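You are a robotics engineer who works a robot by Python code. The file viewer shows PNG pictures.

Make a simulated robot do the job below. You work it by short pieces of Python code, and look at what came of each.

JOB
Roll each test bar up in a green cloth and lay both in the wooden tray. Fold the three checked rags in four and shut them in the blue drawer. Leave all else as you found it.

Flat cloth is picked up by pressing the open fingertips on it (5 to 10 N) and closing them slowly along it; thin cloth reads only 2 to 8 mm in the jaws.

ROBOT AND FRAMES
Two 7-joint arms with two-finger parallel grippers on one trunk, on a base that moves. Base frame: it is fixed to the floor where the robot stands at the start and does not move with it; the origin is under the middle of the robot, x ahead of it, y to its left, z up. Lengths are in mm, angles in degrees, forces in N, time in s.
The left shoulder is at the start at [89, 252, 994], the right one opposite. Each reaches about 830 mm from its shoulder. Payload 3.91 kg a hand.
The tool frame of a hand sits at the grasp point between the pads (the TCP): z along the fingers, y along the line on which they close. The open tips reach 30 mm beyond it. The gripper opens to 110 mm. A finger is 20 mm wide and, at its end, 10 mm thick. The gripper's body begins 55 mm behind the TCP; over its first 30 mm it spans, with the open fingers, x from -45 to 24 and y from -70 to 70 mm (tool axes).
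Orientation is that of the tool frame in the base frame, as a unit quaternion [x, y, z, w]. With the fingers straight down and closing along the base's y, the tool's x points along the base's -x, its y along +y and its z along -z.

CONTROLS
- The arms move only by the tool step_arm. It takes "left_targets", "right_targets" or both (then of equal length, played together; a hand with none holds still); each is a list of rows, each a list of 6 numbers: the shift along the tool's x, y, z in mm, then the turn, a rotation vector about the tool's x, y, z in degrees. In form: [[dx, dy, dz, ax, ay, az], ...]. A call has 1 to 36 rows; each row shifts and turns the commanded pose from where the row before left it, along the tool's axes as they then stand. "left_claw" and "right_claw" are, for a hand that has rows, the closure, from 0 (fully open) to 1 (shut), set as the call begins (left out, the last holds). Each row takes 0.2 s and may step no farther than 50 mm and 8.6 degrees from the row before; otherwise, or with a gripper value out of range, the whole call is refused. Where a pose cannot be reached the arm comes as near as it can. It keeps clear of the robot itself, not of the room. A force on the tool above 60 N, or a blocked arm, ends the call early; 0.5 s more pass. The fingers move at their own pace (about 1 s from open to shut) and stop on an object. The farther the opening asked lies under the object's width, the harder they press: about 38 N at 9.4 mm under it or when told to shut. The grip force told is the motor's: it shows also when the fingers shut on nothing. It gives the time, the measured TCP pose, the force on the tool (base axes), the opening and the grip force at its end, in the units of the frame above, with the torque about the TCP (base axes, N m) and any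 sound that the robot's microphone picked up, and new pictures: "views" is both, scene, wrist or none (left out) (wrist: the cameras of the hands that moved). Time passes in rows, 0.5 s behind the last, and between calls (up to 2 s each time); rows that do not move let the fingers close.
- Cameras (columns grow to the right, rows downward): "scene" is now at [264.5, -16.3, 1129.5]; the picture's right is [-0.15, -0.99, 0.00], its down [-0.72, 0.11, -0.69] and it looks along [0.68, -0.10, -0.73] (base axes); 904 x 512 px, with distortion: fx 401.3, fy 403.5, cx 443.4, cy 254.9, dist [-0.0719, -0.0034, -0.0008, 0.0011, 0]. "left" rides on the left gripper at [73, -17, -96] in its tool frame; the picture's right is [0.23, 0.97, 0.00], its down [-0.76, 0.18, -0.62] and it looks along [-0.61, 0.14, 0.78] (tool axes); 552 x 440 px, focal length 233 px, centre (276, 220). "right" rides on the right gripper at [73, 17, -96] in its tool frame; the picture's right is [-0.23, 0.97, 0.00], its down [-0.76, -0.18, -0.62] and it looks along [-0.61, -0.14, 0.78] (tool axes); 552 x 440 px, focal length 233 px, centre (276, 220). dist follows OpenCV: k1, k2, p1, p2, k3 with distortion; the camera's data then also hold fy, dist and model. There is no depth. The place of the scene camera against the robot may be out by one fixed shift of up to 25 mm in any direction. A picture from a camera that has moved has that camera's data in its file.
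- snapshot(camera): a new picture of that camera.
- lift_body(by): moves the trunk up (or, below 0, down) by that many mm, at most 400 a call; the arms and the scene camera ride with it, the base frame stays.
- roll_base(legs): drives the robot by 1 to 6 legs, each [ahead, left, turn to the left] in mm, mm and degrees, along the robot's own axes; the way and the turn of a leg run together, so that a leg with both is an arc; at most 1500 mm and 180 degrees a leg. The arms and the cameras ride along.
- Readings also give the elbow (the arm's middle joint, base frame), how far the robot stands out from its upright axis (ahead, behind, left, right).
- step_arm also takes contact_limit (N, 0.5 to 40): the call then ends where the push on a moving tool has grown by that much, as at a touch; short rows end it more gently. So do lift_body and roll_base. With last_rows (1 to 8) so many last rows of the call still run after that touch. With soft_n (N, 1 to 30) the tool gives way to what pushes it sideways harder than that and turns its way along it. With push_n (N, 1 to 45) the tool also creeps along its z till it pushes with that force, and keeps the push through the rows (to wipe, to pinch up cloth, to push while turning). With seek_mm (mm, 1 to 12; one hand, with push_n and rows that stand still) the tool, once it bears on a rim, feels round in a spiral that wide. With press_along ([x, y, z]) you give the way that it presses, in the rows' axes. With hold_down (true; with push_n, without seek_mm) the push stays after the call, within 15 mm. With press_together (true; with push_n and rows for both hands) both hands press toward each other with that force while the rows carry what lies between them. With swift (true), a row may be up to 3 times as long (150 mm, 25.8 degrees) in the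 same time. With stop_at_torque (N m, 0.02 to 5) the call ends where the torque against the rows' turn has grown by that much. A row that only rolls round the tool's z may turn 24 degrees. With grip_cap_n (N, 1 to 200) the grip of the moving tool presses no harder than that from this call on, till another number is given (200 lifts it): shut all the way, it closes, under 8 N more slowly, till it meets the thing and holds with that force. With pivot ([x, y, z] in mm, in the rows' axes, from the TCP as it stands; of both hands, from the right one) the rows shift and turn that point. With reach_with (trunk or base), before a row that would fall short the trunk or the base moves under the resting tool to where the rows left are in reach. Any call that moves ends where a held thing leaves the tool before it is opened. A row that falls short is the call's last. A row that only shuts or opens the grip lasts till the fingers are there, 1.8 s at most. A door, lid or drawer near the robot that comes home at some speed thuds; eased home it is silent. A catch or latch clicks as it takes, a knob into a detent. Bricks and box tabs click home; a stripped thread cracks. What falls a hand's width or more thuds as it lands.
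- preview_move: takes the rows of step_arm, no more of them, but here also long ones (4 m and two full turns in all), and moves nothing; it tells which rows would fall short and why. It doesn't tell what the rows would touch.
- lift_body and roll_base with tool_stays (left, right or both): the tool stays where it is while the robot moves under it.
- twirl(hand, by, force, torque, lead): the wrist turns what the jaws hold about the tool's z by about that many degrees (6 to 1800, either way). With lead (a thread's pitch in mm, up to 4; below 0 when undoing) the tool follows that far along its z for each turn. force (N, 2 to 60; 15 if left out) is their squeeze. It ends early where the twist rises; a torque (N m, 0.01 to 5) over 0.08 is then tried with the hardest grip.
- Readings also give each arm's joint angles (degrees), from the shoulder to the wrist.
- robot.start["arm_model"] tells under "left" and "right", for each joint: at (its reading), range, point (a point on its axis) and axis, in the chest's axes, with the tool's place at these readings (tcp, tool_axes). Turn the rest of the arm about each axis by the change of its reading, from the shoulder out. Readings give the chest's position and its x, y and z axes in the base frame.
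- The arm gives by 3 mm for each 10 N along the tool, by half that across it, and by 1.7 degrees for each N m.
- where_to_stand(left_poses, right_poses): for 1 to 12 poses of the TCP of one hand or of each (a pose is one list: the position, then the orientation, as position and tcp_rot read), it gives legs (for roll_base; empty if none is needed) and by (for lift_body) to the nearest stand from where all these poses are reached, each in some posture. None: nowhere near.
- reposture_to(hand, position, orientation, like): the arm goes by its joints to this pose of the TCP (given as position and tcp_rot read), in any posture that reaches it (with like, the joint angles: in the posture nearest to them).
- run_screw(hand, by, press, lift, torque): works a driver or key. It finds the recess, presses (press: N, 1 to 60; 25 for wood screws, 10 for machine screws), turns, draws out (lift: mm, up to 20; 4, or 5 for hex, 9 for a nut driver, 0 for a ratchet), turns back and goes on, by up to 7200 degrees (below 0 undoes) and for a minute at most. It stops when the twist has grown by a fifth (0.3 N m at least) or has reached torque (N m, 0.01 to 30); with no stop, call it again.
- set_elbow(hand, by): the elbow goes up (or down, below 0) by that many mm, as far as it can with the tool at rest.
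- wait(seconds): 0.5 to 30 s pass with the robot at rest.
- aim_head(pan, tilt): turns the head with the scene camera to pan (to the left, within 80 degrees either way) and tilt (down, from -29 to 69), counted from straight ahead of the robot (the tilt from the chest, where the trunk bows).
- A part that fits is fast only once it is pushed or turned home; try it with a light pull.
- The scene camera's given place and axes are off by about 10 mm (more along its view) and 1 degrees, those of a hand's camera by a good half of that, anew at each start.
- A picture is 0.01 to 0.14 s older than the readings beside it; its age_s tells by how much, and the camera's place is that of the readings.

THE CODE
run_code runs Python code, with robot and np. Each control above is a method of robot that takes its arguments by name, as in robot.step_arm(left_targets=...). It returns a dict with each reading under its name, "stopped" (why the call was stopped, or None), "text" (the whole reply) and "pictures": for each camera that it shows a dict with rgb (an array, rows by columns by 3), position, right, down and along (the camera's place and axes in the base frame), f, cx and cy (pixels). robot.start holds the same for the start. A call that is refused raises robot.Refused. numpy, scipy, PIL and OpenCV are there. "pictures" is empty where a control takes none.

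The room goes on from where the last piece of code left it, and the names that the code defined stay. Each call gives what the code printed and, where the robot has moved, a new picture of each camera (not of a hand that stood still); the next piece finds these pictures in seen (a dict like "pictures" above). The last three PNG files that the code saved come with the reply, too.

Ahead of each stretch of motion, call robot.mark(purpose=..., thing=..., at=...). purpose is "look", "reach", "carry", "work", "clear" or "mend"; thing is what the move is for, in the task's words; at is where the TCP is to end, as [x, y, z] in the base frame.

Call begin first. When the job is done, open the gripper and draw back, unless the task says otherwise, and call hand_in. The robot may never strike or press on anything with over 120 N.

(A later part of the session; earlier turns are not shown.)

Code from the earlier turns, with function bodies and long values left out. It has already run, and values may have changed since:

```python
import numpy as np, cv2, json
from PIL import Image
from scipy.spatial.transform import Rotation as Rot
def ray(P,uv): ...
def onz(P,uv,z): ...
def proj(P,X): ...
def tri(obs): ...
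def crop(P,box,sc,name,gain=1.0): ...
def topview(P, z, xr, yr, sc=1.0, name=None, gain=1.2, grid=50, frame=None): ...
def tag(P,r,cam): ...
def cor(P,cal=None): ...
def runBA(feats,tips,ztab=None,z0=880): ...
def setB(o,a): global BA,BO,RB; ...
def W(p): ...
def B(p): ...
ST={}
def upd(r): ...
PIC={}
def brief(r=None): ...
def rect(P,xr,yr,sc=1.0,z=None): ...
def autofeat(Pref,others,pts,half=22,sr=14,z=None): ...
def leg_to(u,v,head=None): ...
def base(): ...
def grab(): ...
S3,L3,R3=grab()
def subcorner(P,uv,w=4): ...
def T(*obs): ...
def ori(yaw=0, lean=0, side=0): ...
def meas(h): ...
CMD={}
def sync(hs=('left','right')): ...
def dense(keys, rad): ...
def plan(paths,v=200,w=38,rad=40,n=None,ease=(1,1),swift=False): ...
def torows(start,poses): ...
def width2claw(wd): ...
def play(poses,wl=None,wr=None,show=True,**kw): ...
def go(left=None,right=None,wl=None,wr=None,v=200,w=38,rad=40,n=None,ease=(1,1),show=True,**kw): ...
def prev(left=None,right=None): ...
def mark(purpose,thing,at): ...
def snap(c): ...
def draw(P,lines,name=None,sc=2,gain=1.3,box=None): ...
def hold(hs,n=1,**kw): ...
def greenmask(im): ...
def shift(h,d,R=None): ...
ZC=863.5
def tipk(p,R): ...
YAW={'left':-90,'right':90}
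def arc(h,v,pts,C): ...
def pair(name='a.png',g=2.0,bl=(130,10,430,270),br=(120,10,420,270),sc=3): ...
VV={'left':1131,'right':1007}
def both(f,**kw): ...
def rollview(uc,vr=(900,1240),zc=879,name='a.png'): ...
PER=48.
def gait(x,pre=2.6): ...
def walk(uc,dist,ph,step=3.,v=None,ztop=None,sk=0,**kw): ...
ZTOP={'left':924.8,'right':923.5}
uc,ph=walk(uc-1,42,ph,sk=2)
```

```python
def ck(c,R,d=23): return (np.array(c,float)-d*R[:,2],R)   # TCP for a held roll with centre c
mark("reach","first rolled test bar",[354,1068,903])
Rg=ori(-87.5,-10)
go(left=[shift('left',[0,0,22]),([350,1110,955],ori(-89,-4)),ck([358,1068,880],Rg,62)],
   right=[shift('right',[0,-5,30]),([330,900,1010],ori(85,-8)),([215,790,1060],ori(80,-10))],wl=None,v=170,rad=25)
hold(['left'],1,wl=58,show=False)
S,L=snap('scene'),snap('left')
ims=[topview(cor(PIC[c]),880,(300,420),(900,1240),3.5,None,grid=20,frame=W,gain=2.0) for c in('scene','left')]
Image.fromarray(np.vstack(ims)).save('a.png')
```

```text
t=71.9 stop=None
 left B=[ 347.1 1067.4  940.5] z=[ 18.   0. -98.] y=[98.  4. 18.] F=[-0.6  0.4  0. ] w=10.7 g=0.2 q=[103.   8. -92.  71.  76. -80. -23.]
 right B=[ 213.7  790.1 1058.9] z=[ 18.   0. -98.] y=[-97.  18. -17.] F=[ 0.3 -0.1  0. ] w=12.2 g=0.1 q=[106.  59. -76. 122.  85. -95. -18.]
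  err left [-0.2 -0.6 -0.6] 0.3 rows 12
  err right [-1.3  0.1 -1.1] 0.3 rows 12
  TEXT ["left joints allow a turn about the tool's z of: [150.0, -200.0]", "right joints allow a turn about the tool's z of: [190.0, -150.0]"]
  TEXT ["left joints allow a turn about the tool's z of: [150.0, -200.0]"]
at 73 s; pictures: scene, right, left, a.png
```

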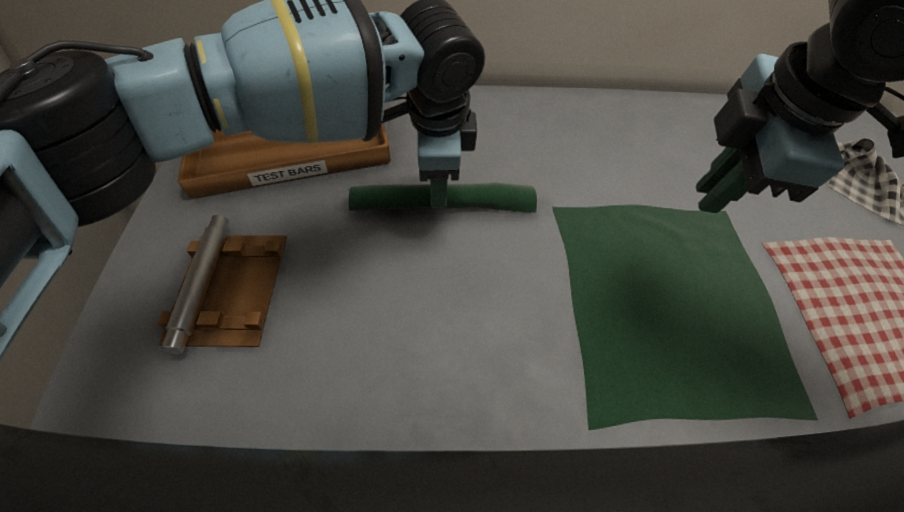

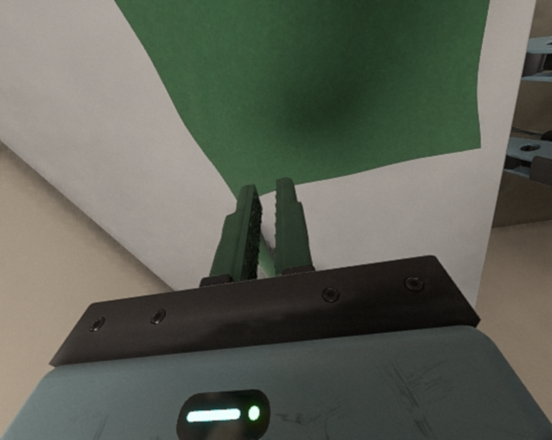

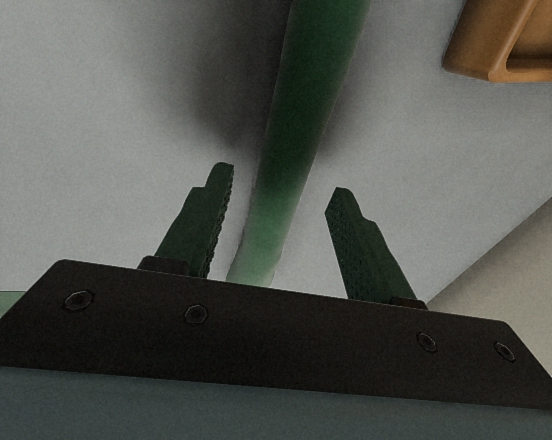

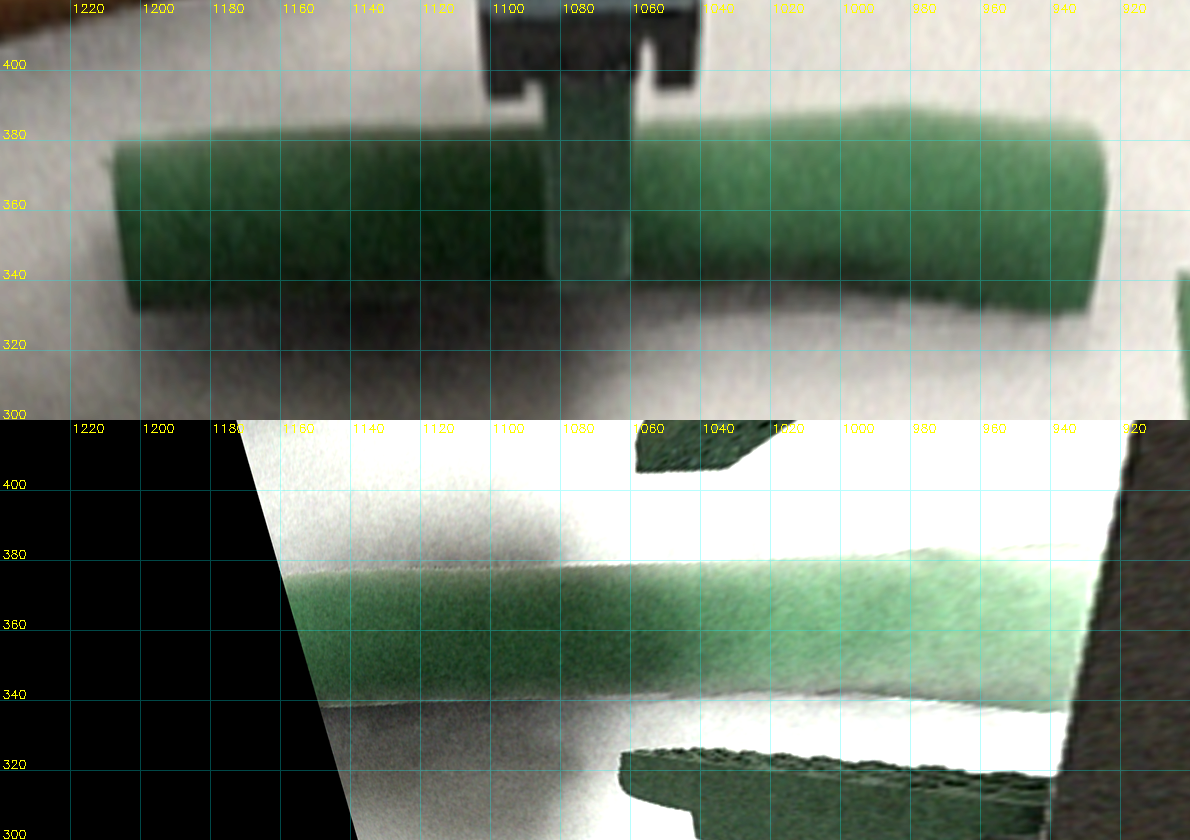

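```python
Rg=ori(-88.3,-10)
mark("reach","first rolled test bar",[355,1068,903])
go(left=[ck([359.5,1068,880],Rg,22.5)],v=80)
hold(['left'],1,wl=0)
mark("carry","first rolled test bar",[535,1340,910])
go(left=[shift('left',[-3,0,35]),shift('left',[0,10,72])],v=110)
S,L=snap('scene'),snap('left')
crop(S,(320,110,570,240),5,'a.png',2.0)
```

```text
t=74.2 stop=None
 left B=[ 356.  1068.   901.7] z=[ 18.  -0. -98.] y=[98.  3. 18.] F=[-0.6  0.1  0.3] w=57.4 g=0.0 q=[100.   6. -93.  66.  74. -77. -26.]
 right B=[ 213.9  790.2 1058.8] z=[ 18.   0. -98.] y=[-97.  18. -17.] F=[ 0.4 -0.1  0. ] w=12.2 g=0.1 q=[106.  59. -76. 122.  85. -95. -18.]
  err left [ 0.4 -0.  -0.5] 0.2 rows 5
  TEXT ["left joints allow a turn about the tool's z of: [140.0, -230.0]"]
t=74.9 stop=None
 left B=[ 356.  1067.9  901.6] z=[ 18.  -0. -98.] y=[98.  3. 18.] F=[-0.8  0.2  0.1] w=32.6 g=37.9 q=[100.   6. -93.  66.  74. -77. -26.]
 right B=[ 213.9  790.2 1058.7] z=[ 18.   0. -98.] y=[-97.  18. -17.] F=[ 0.3 -0.1  0. ] w=12.2 g=0.1 q=[106.  59. -76. 122.  85. -95. -18.]
  err left [ 0.4 -0.1 -0.6] 0.2 rows 1
  TEXT ["left joints allow a turn about the tool's z of: [140.0, -230.0]"]
t=76.6 stop=None
 left B=[ 355.6 1078.2  973.4] z=[ 17.  -0. -98.] y=[98.  3. 17.] F=[-1.  -0.  -9.7] w=32.2 g=37.9 q=[106.  10. -90.  71.  78. -83. -26.]
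 right B=[ 214.6  790.3 1058.1] z=[ 18.   1. -98.] y=[-97.  17. -17.] F=[ 0.1 -0.3  0.1] w=12.2 g=0.0 q=[105.  59. -76. 122.  85. -95. -18.]
  err left [-0.   0.2 -0.8] 0.2 rows 6
  TEXT ["left joints allow a turn about the tool's z of: [140.0, -200.0]"]
at 77 s; pictures: scene, left, a.png
```

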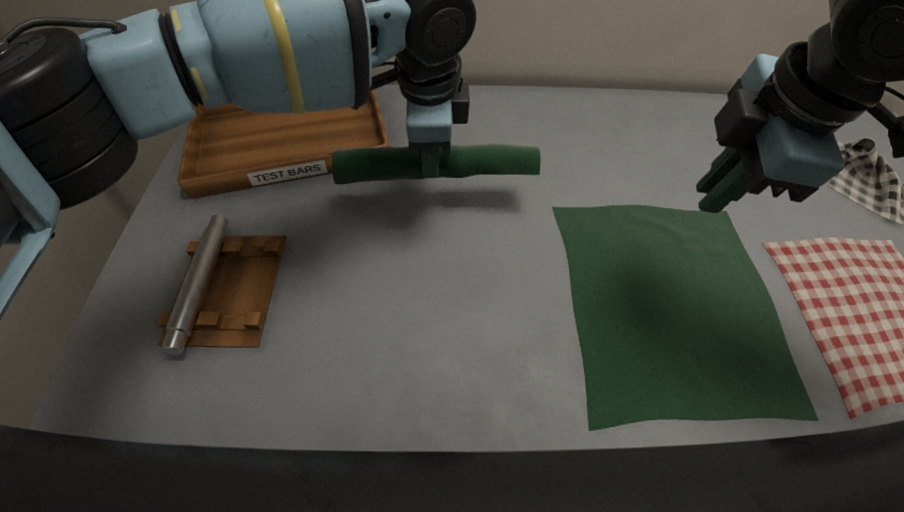

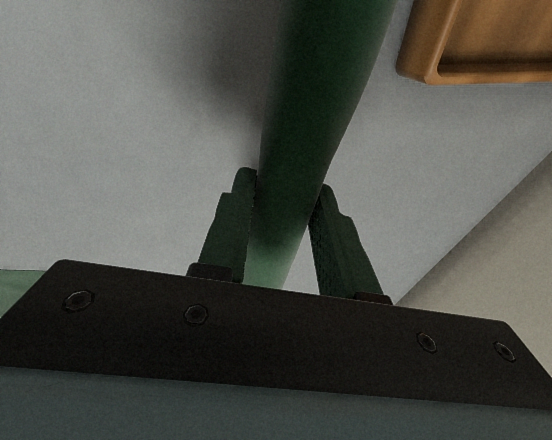

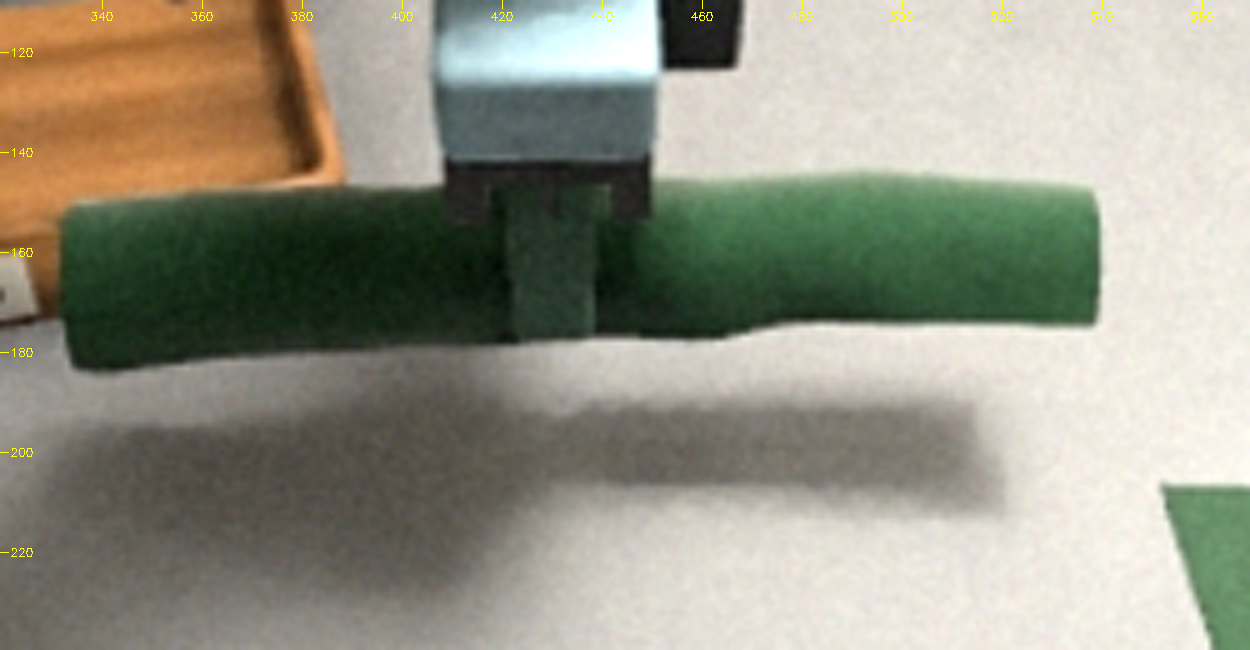

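```python
print(ST['left_moment'],np.array(ST['left_moment'])@RB*100)
TA=13.9;tn=np.array([np.cos(np.radians(TA)),np.sin(np.radians(TA)),0]);tl=np.array([-tn[1],tn[0],0]);TF=np.array([410,1310.5,0.])
def Rz(a): return Rot.from_euler('z',a,degrees=True).as_matrix()
def Rt(lean): return Rz(TA)@ori(-90,lean)
def tray(a,b,z): return TF+a*tn+b*tl+[0,0,z]
r=upd(robot.roll_base(legs=[[58,0,0]]));sync();brief();print(base())
k=[ck(tray(60,-110,962),Rz(8)@ori(-90,-13),22.5),ck(tray(106,3.5,958),Rt(-16),22.5),ck(tray(106,3.5,935),Rt(-16),22.5)]
prev(left=k+[ck(tray(126,3.5,886),Rt(-10),22.5)])
```

```text
[-0.09, -0.03, -0.02] [-7.  -6.4 -2. ]
t=80.1 stop=None
 left B=[ 415.1 1078.4  973.2] z=[ 17.  -0. -98.] y=[98.  3. 17.] F=[-0.5  0.2 -9.6] w=32.2 g=37.7 q=[106.  10. -90.  71.  78. -83. -26.]
 right B=[ 274.2  790.8 1058.1] z=[ 18.   1. -98.] y=[-97.  17. -17.] F=[ 0.2 -0.1 -0.1] w=12.2 g=0.1 q=[106.  59. -76. 122.  85. -95. -18.]
(array([-165.6, 1055.5]), np.float64(0.29))
every row is in reach
at 80 s; pictures: scene, right, left
```

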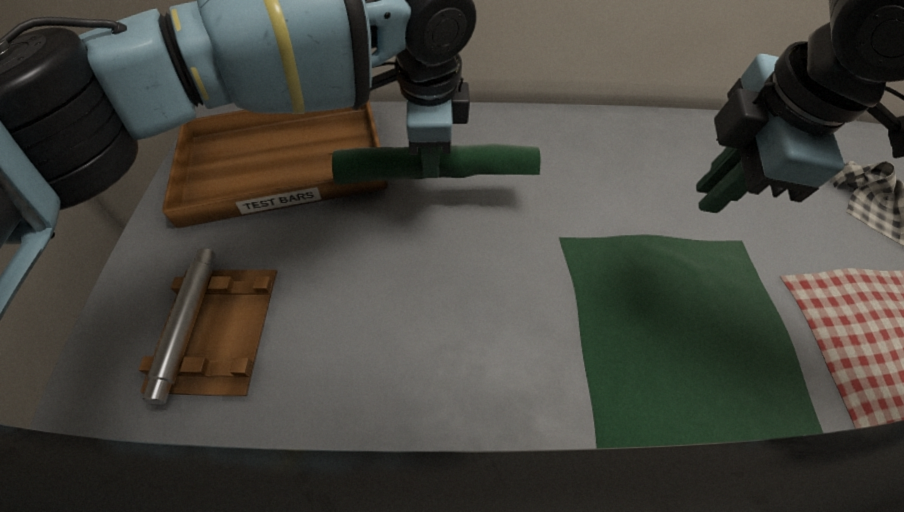

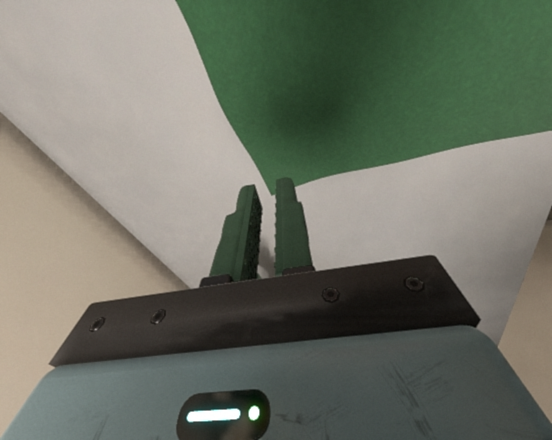

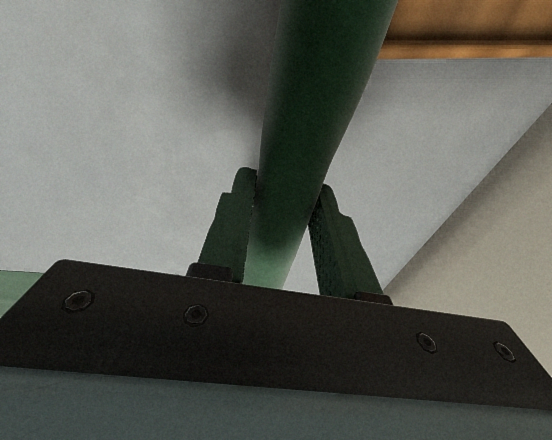

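```python
mark("carry","first rolled test bar",ck(tray(126,3.5,886),Rt(-10),22.5)[0])
go(left=k,v=150,rad=35)
S,L=snap('scene'),snap('left')
rim=[tray(a,b,907) for a,b in((0,-162),(0,162),(210,162),(210,-162),(0,-162))]
draw(S,[rim],'a.png',sc=4,box=(120,70,440,250),gain=1.7);draw(L,[rim],'b.png',sc=2,gain=1.5);
```

```text
t=83.0 stop=None
 left B=[ 505.5 1338.2  957. ] z=[ 27.   6. -96.] y=[93. 23. 27.] F=[-0.4  0.2 -9.3] w=32.2 g=38.4 q=[104.  31. -89.  61.  75. -74. -44.]
 right B=[ 273.5  790.7 1058.7] z=[ 18.   1. -98.] y=[-97.  17. -17.] F=[ 0.2 -0.1  0.4] w=12.2 g=0.2 q=[105.  59. -76. 122.  85. -95. -18.]
  err left [-0.5  0.3  0.4] 0.2 rows 12
  TEXT ["left joints allow a turn about the tool's z of: [130.0, -220.0]"]
at 83 s; pictures: scene, left, a.png, b.png
```

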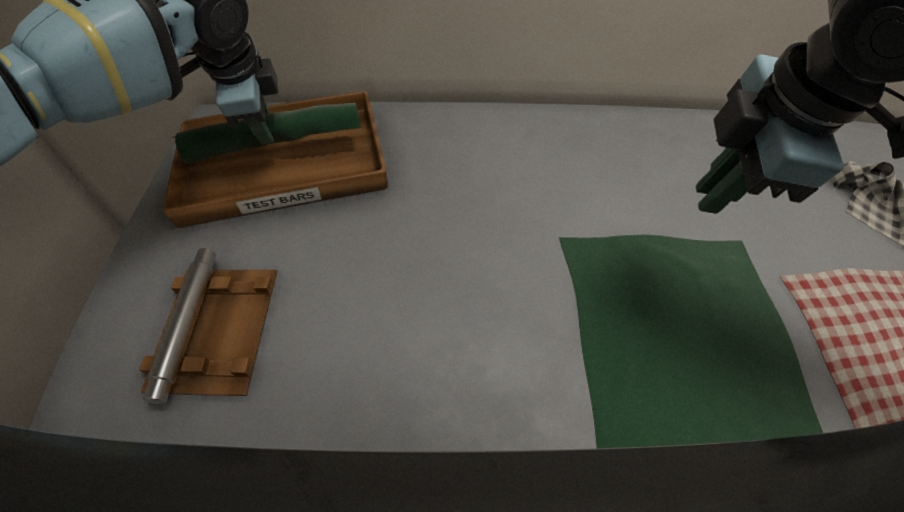

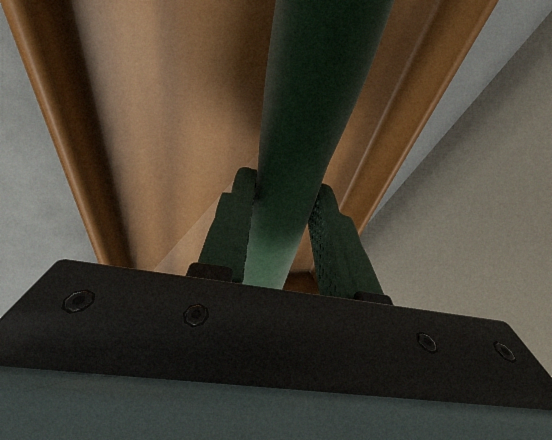

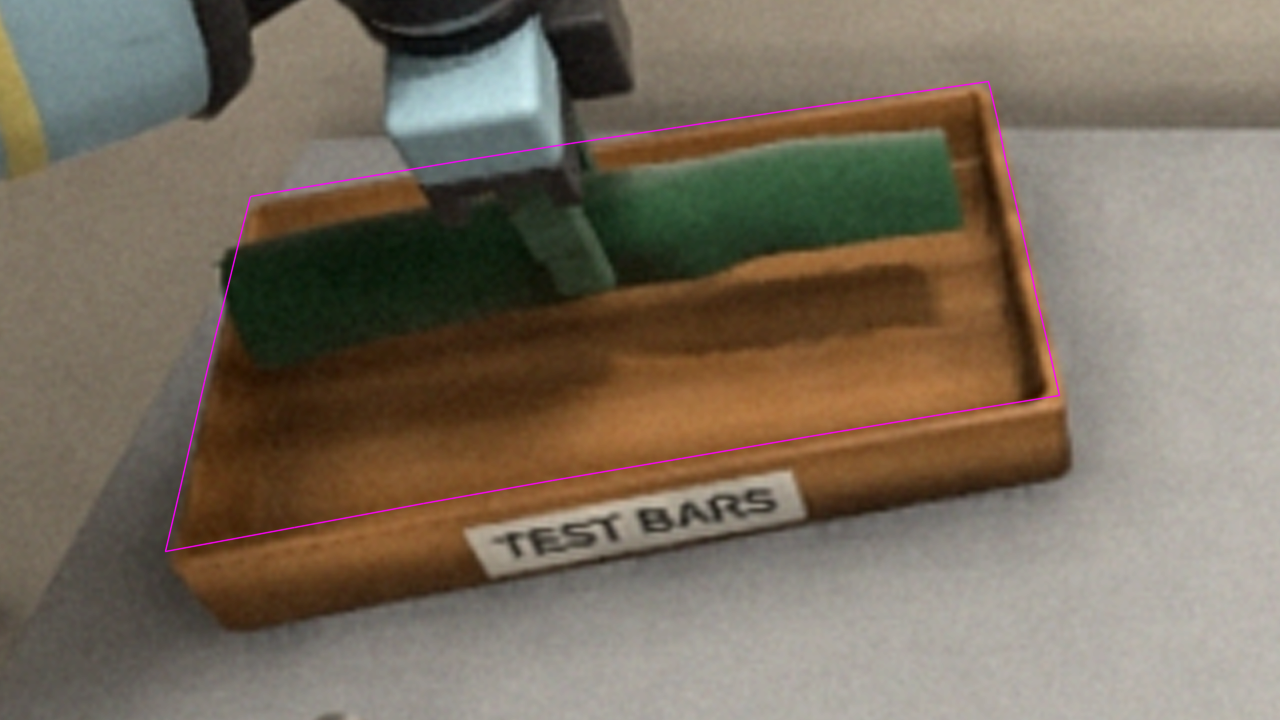

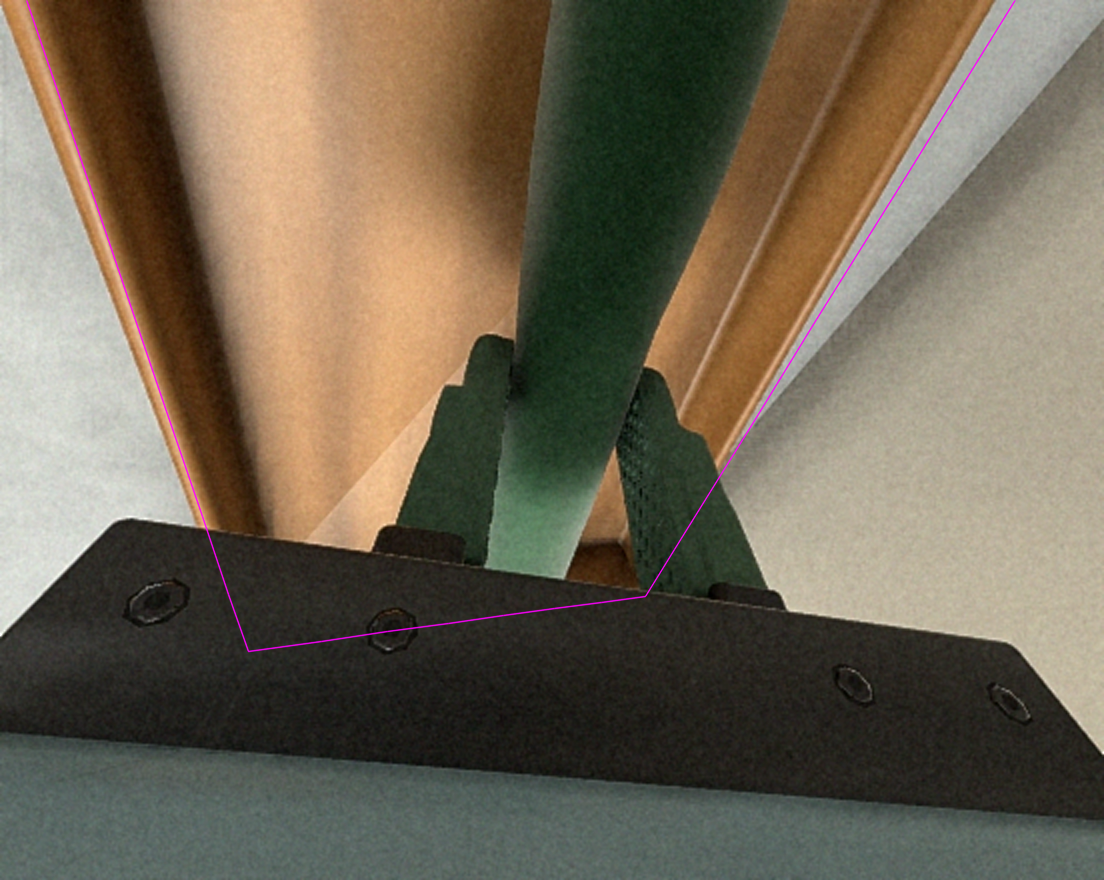

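```python
def trayc(p): p=np.array(p)-TF;return np.array([p@tn,p@tl,p[2]])
for uv,z in(((178.5,149),930),((358,115.5),938),((163,208),907),((182,123),907),((386,170),907),((367,92),907)): print(uv,trayc(B(onz(cor(S),uv,z))))
```

```text
(178.5, 149) [ 94.6 139.4 930. ]
(358, 115.5) [  94. -138.  938.]
(163, 208) [ -2.  158.8 907. ]
(182, 123) [197.6 160.5 907. ]
(386, 170) [  -3.9 -163.8  907. ]
(367, 92) [ 203.8 -161.6  907. ]
at 83 s; pictures: none, as the robot has not moved
```

```python
go(left=[ck(tray(106,2,903),Rt(-15),22.5),ck(tray(118,2,894),Rt(-10),22.5)],v=70,rad=8,ease=(1,0),show=False)
r=go(left=[ck(tray(123,2,886),Rt(-7),22.5),ck(tray(123,2,876),Rt(-7),22.5)],v=15,w=10,rad=3,ease=(0,0),contact_limit=8)
print(np.array(ST['left_moment'])@RB*100)
```

```text
TEXT ["left joints allow a turn about the tool's z of: [110.0, -230.0]"]
t=87.3 stop=stopped in row 7 (left hand): the force on the tool changed by as much as was asked; the commanded pose now lies on the row's line, as far along as the tool got
 left B=[ 524.9 1341.7  906.4] z=[ 12.   3. -99.] y=[96. 24. 12.] F=[-0.7  0.1 -6.9] w=32.2 g=38.4 q=[100.  16. -86.  29.  81. -76. -63.]
 right B=[ 273.   790.7 1058.3] z=[ 18.   1. -98.] y=[-97.  17. -17.] F=[0.2 0.1 0.2] w=12.2 g=0.0 q=[106.  59. -76. 122.  85. -95. -18.]
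  err left [0. 0. 0.] 0.0 rows 7
  TEXT ["left joints allow a turn about the tool's z of: [110.0, -230.0]", "stopped in row 7 (left hand): the force on the tool changed by as much as was asked; the commanded pose now lies on the row's line, as far along as the tool got"]
[-1.4 -1.7 -3. ]
at 87 s; pictures: scene, left
```

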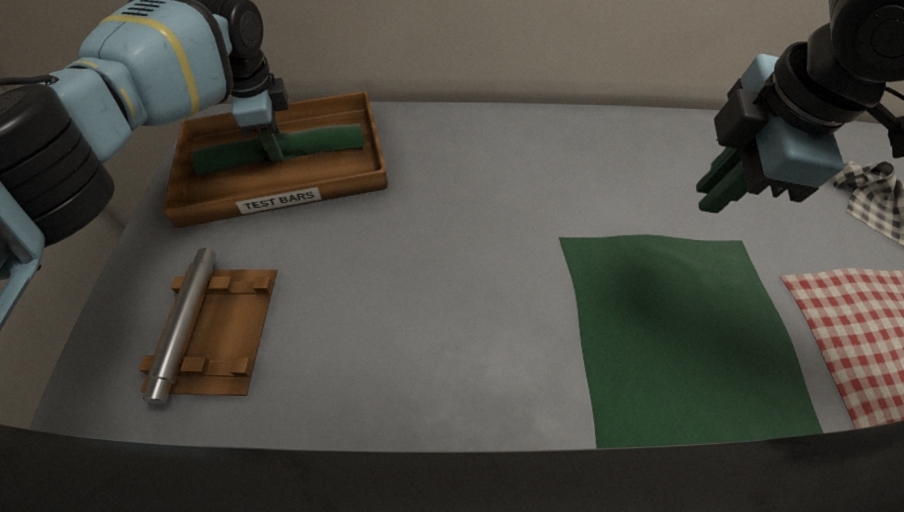

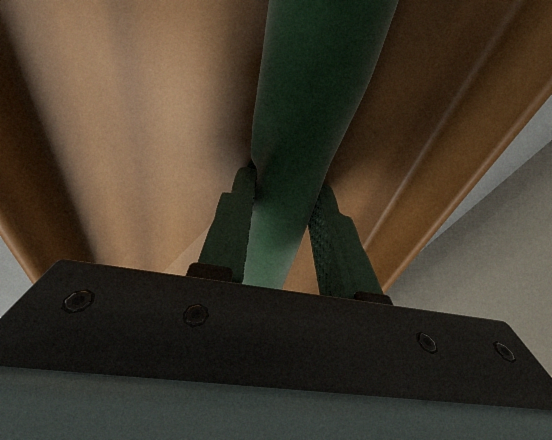

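```python
go(left=[shift('left',[0,0,-2])],n=1,show=False)
mark("clear","first rolled test bar",[500,1340,975])
hold(['left'],2,wl=42)
sync(['left'])
go(left=[shift('left',[-4,-1,45]),(np.array([440,1352,985.]),Rz(13.9)@ori(-70,-8))],wl=52,v=140,ease=(1,0),show=False)
mark("reach","second test bar",[206,1381.5,907])
go(left=[([300,1372,995],ori(-22,-3)),([207,1381.5,965],ori(1))],v=170,ease=(0,1))
S,L=snap('scene'),snap('left')
crop(S,(140,80,420,240),4,'a.png',1.8)
topview(cor(L),888,(80,330),(1280,1480),4,'b.png',grid=20,frame=W,gain=1.3);
```

```text
TEXT ["left joints allow a turn about the tool's z of: [110.0, -230.0]"]
t=89.8 stop=None
 left B=[ 524.5 1341.8  906. ] z=[ 12.   3. -99.] y=[96. 24. 12.] F=[-0.3  0.4 -0.1] w=42.2 g=0.1 q=[100.  16. -86.  29.  81. -76. -63.]
 right B=[ 272.7  790.6 1058.6] z=[ 18.   1. -98.] y=[-97.  17. -17.] F=[ 0.2 -0.1  0. ] w=12.2 g=0.1 q=[106.  59. -76. 122.  85. -95. -18.]
  err left [-0.4  0.2  1.6] 0.0 rows 2
  TEXT ["left joints allow a turn about the tool's z of: [110.0, -230.0]"]
  TEXT ["left joints allow a turn about the tool's z of: [150.0, -190.0]"]
t=93.8 stop=None
 left B=[ 207.3 1382.4  961.5] z=[   0.   -1. -100.] y=[ -2. 100.  -1.] F=[-0.3  0.2 -0.1] w=52.2 g=0.1 q=[ 97.  72. -84. 126.  83. -87.  55.]
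 right B=[ 272.6  790.6 1058.8] z=[ 18.   0. -98.] y=[-97.  18. -17.] F=[ 0.2 -0.   0. ] w=12.2 g=0.1 q=[106.  59. -76. 122.  85. -95. -18.]
  err left [ 0.3  0.9 -3.5] 0.3 rows 9
  TEXT ["left joints allow a turn about the tool's z of: [220.0, -110.0]"]
at 94 s; pictures: scene, left, a.png, b.png
```

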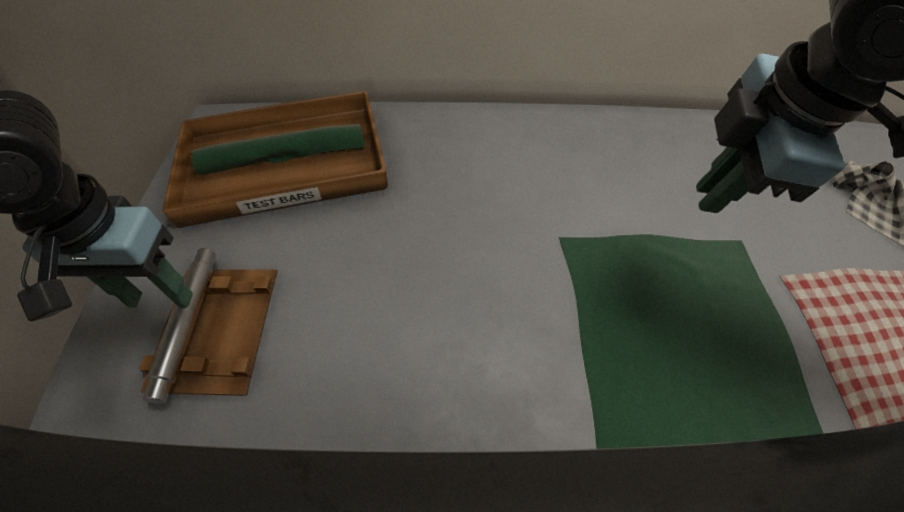

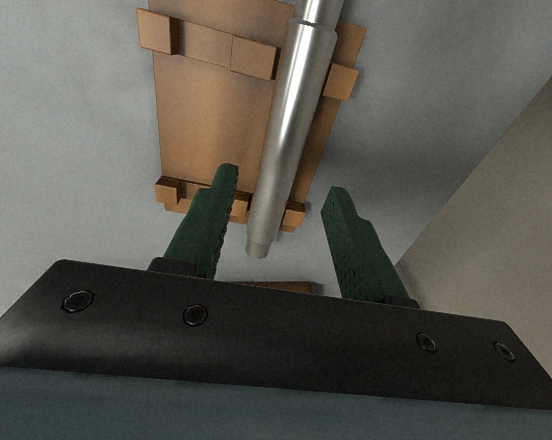

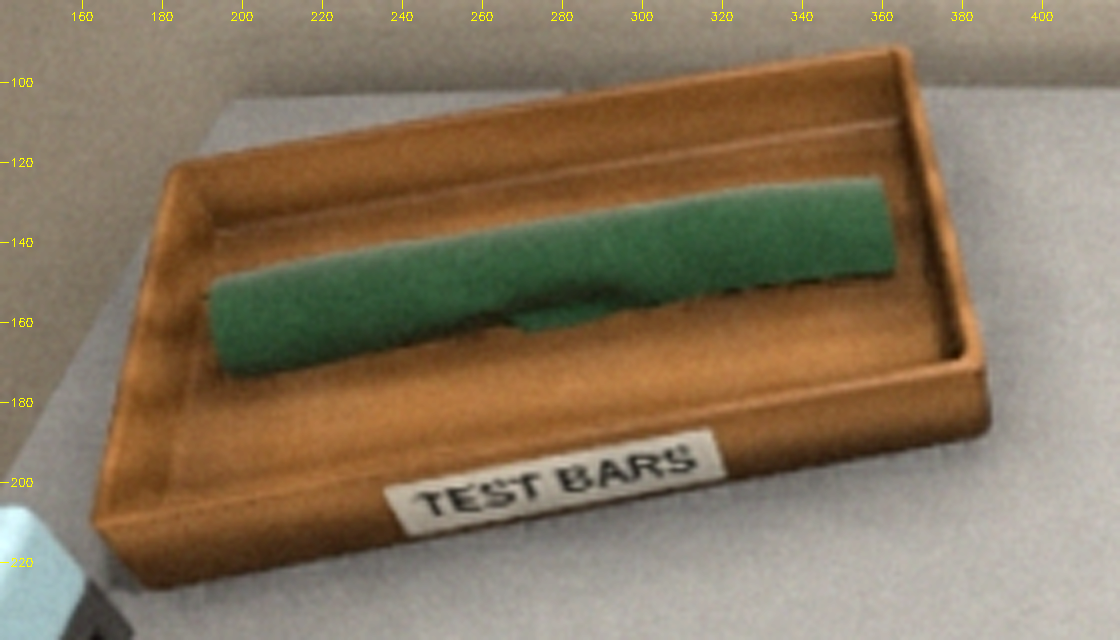

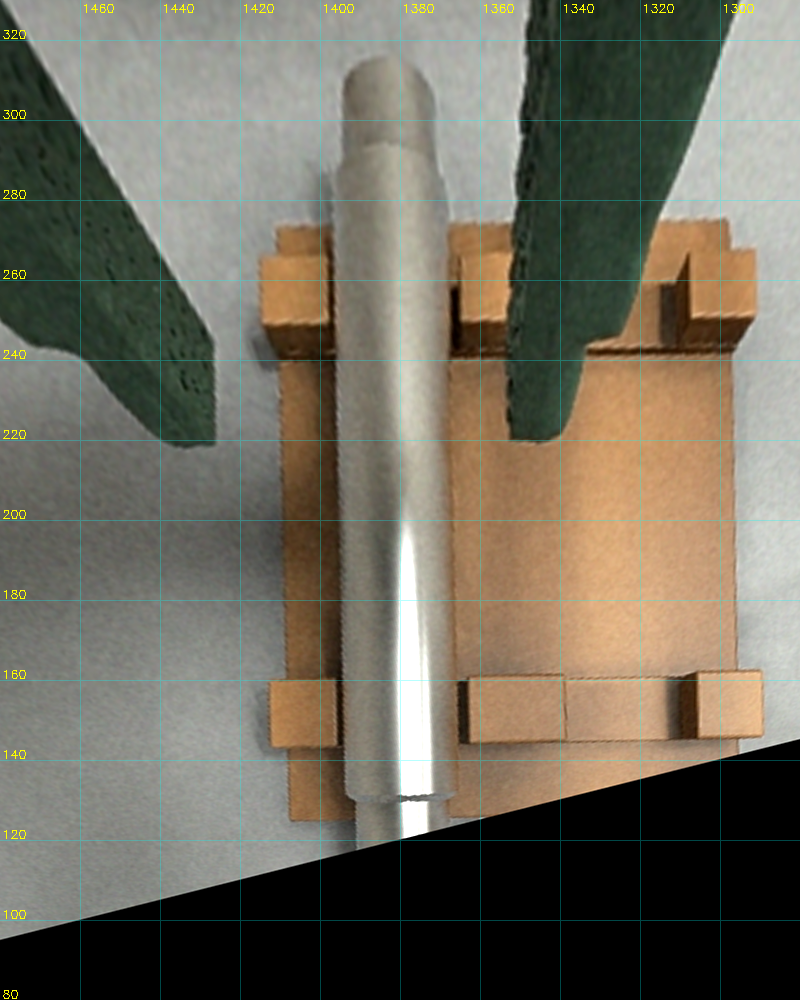

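```python
sync()
go(left=[([207,1381.5,907],ori(1))],v=110,show=False)
hold(['left'],1,wl=0,show=False)
mark("carry","second test bar",[136,758,898])
go(left=[([207,1381.5,958],ori(1))],v=110)
assert 26<ST['left_gripper_width']<32 and ST['left_wrist_force'][2]<-8
r=upd(robot.roll_base(legs=[leg_to(-278,758)]));sync();brief();print(base())
S=PIC['scene']
topview(cor(S),ZC,(-30,420),(560,960),2.5,'a.png',grid=20,frame=W,gain=1.5);
```

```text
TEXT ["left joints allow a turn about the tool's z of: [230.0, -110.0]"]
  TEXT ["left joints allow a turn about the tool's z of: [230.0, -110.0]"]
t=97.5 stop=None
 left B=[ 207.7 1381.4  958.1] z=[  -0.    0. -100.] y=[ -1. 100.   0.] F=[-0.2  0.5 -9.4] w=28.9 g=38.0 q=[ 95.  71. -82. 127.  82. -88.  56.]
 right B=[ 273.2  790.9 1058.8] z=[ 18.   1. -98.] y=[-97.  17. -17.] F=[ 0.  -0.1  0. ] w=12.2 g=0.0 q=[106.  59. -76. 122.  85. -95. -18.]
  err left [ 0.7 -0.1  0.1] 0.3 rows 5
  TEXT ["left joints allow a turn about the tool's z of: [220.0, -110.0]"]
t=101.0 stop=None
 left B=[  95.5 1083.9  958.3] z=[  -0.    0. -100.] y=[ -1. 100.   0.] F=[-0.5  0.3 -9.4] w=28.9 g=38.4 q=[ 95.  71. -82. 127.  82. -88.  56.]
 right B=[ 159.3  493.3 1058.6] z=[ 18.   0. -98.] y=[-97.  18. -17.] F=[ 0.1 -0.3 -0.1] w=12.2 g=0.1 q=[106.  59. -76. 122.  85. -95. -18.]
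(array([-279.8,  763.1]), np.float64(0.19))
at 101 s; pictures: scene, right, left, a.png
```

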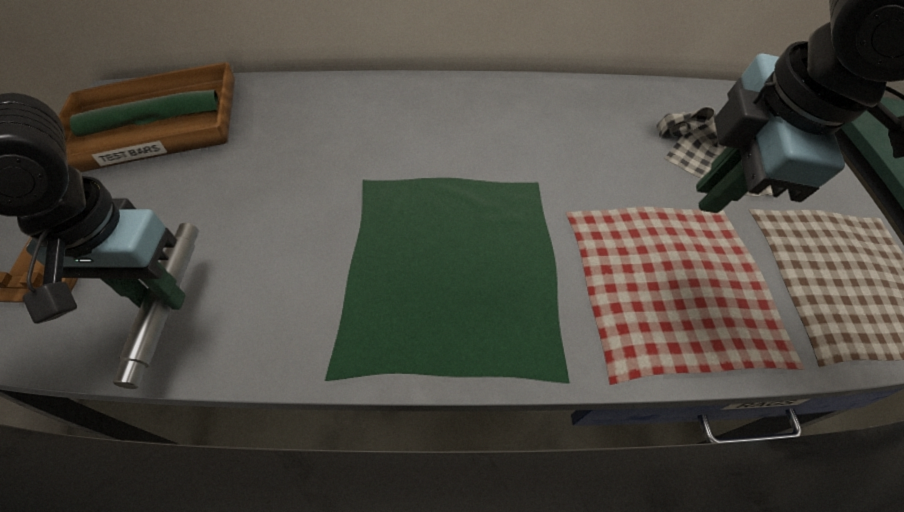

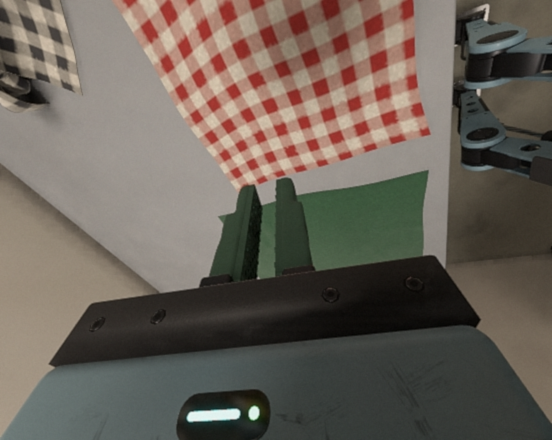

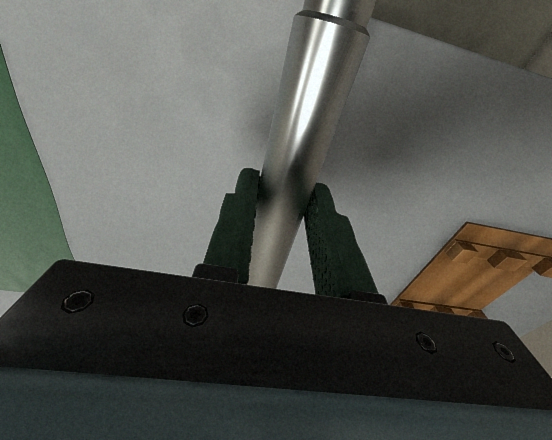

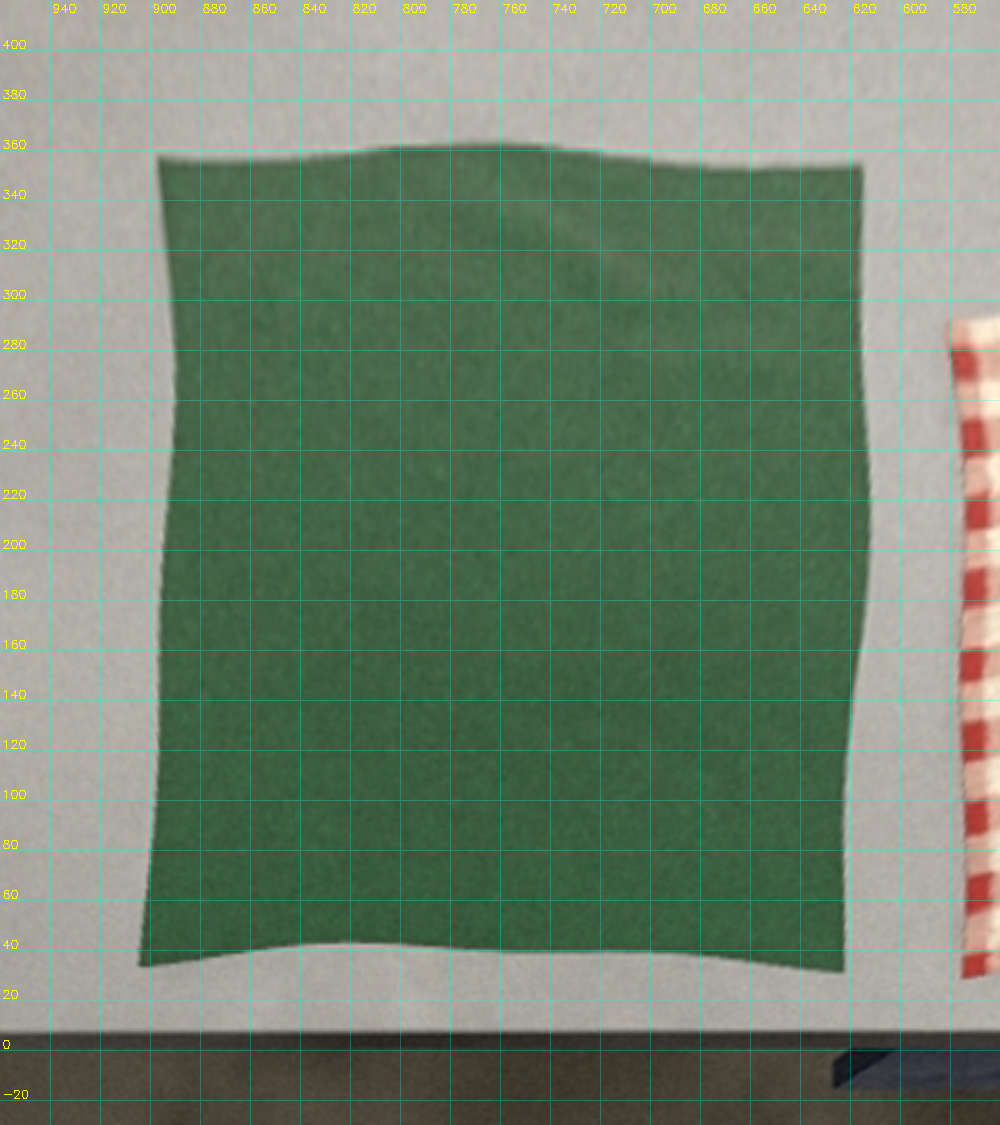

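```python
VC=756;UB=131
prev(left=[([UB,VC,906],ori(-90.7)),([61,VC+64,893],ori(-90)),([375,VC+62,923],ori(-90))],right=[([100,600,990],ori(90)),([58,VC-64,893],ori(90)),([385,VC-62,923],ori(90))])
mark("carry","second test bar",[UB,VC,898])
go(left=[([120,930,962],ori(-35)),([UB,VC,945],ori(-90.7)),([UB,VC,903],ori(-90.7))],v=180,show=False)
r=go(left=[([UB,VC,896.2],ori(-90.7))],v=20)
if ST['left_wrist_force'][2]>-6.5:
    mark("clear","second test bar",[UB,VC,945])
    keep=CMD['left'];hold(['left'],1,wl=37,show=False)
    VV={'left':VC+62,'right':VC-62}
    mark("reach","second green cloth",[61,VV['left'],894])
    go(left=[([UB,VC,945],ori(-90.7)),([100,VC+35,950],ori(-90.5)),([61,VV['left'],935],ori(-90)),([61,VV['left'],905],ori(-90))],
       right=[([140,550,1020],ori(83,-7)),([90,650,975],ori(88,-2)),([58,VV['right'],945],ori(90)),([58,VV['right'],905],ori(90))],wr=30,v=170,rad=30)
    S,L,R=snap('scene'),snap('left'),snap('right')
    ims=[topview(cor(P),863,(0,200),(590,930),2,None,grid=20,frame=W,gain=1.8) for P in(L,R)]
    Image.fromarray(np.vstack(ims)).save('a.png')
```

```text
left hand would fall short: row 3 (row 3: the arm is stretched; short by 3.0 mm and 0.0 degrees; the last pose is in reach with the trunk moved by -50.0 mm; with reach_with the robot looks for a place from which the rows are in reach)
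right hand would fall short: row 3 (row 3: the arm is stretched; short by 10.0 mm and 0.0 degrees; the last pose is in reach with the trunk moved by -50.0 mm; with reach_with the robot looks for a place from which the rows are in reach)
  TEXT ["left joints allow a turn about the tool's z of: [170.0, -190.0]"]
t=105.5 stop=None
 left B=[131.  755.3 899. ] z=[  -0.    0. -100.] y=[100.  -1.  -0.] F=[-1.1  0.4 -1.8] w=28.5 g=38.5 q=[ 96.  13. -92.  99.  75. -87.  -4.]
 right B=[ 159.   493.1 1058.4] z=[ 18.   0. -98.] y=[-97.  18. -17.] F=[ 0.2 -0.1  0. ] w=12.2 g=0.2 q=[106.  59. -76. 122.  85. -95. -18.]
  err left [ 0.  -0.7  2.8] 0.1 rows 4
  TEXT ["left joints allow a turn about the tool's z of: [170.0, -190.0]"]
  TEXT ["left joints allow a turn about the tool's z of: [170.0, -190.0]"]
t=109.1 stop=None
 left B=[ 61.1 817.9 905.5] z=[   0.    0. -100.] y=[100.  -0.   0.] F=[-0.7  0.3  0.1] w=36.6 g=0.0 q=[ 95.  25. -93. 121.  73. -89.   6.]
 right B=[ 57.6 693.8 904.1] z=[   0.    0. -100.] y=[-100.    0.   -0.] F=[-0.1 -0.2  0.3] w=30.3 g=0.1 q=[ 91.  27. -90. 123.  71. -92.   6.]
  err left [ 0.1 -0.1  0.5] 0.1 rows 11
  err right [-0.4 -0.2 -0.9] 0.3 rows 11
  TEXT ["left joints allow a turn about the tool's z of: [180.0, -170.0]", "right joints allow a turn about the tool's z of: [170.0, -180.0]"]
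at 109 s; pictures: scene, right, left, a.png
```

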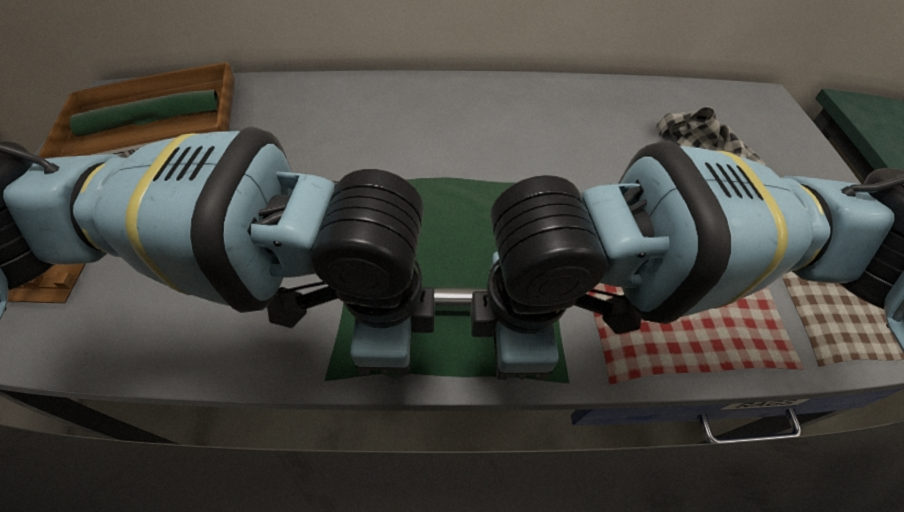

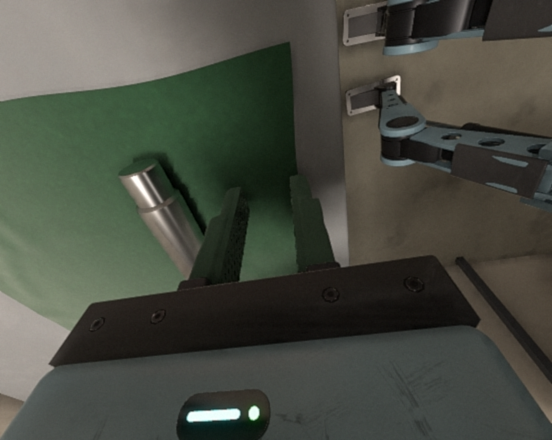

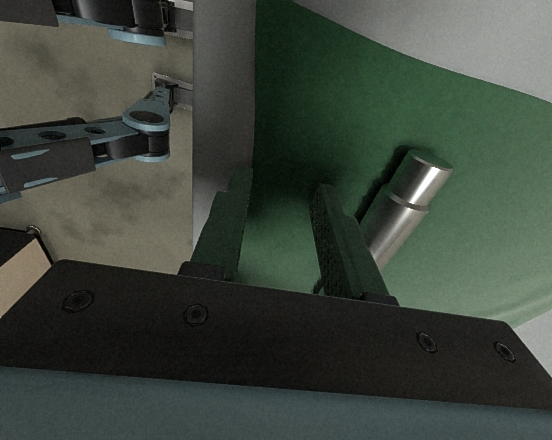

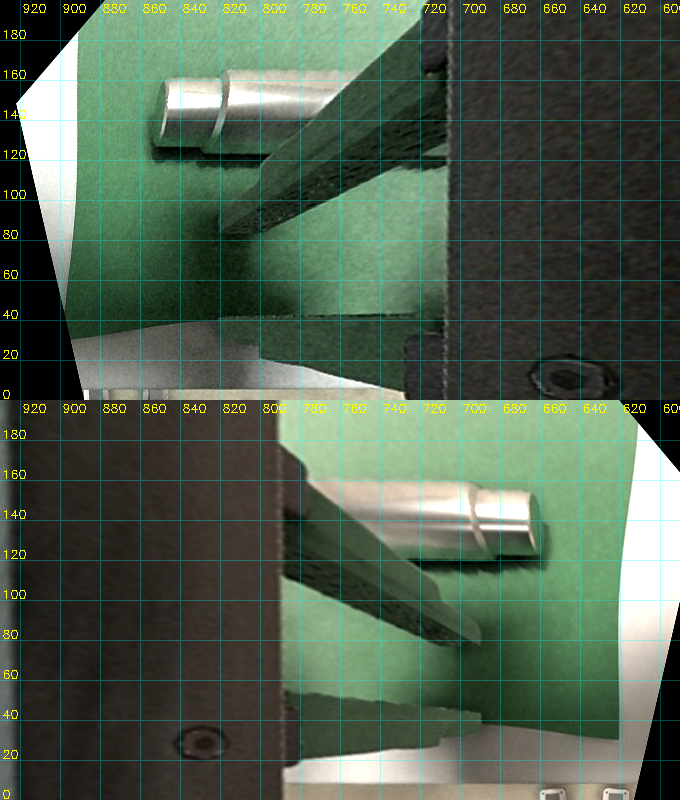

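```python
go(left=[([61,VV['left'],896],ori(-90))],right=[([59,VV['right'],895.5],ori(90))],n=2,ease=(0,0),wl=30,show=False)
hold(['left','right'],3,push_n=7)
mark("work","second green cloth",[74,VV['left'],894])
poses={h:[shift(h,[x,0,0]) for x in(5,10,13,13,13)] for h in('left','right')}
r=play(poses,wl=0,wr=0,push_n=7,grip_cap_n=35)
S,L,R=snap('scene'),snap('left'),snap('right');pair(bl=(180,10,500,270),br=(50,10,370,270))
```

```text
TEXT ["left joints allow a turn about the tool's z of: [180.0, -180.0]", "right joints allow a turn about the tool's z of: [180.0, -180.0]"]
t=110.6 stop=None
 left B=[ 60.5 817.9 893.7] z=[   0.   -0. -100.] y=[100.  -0.   0.] F=[-0.   2.   8.8] w=30.0 g=0.0 q=[ 93.  25. -94. 120.  71. -88.   6.]
 right B=[ 58.3 693.9 892.6] z=[   1.    0. -100.] y=[-100.    0.   -1.] F=[ 1.  -1.4  8.5] w=30.0 g=0.1 q=[ 90.  27. -91. 122.  69. -91.   5.]
  err left [0. 0. 0.] 0.0 rows 3
  err right [0. 0. 0.] 0.0 rows 3
  TEXT ["left joints allow a turn about the tool's z of: [180.0, -180.0]", "right joints allow a turn about the tool's z of: [180.0, -180.0]"]
t=111.9 stop=None
 left B=[ 73.1 817.3 893.6] z=[   0.   -0. -100.] y=[100.  -0.   0.] F=[-1.9  0.1  5.5] w=2.2 g=8.9 q=[ 94.  25. -94. 118.  72. -87.   3.]
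 right B=[ 71.2 694.7 892.5] z=[   0.   -0. -100.] y=[-100.   -0.   -0.] F=[-1.2  0.8  7.2] w=2.2 g=5.4 q=[ 90.  26. -91. 119.  70. -90.   3.]
  err left [0. 0. 0.] 0.0 rows 5
  err right [0. 0. 0.] 0.0 rows 5
  TEXT ["left joints allow a turn about the tool's z of: [180.0, -180.0]", "right joints allow a turn about the tool's z of: [180.0, -180.0]"]
at 112 s; pictures: scene, right, left, a.png
```

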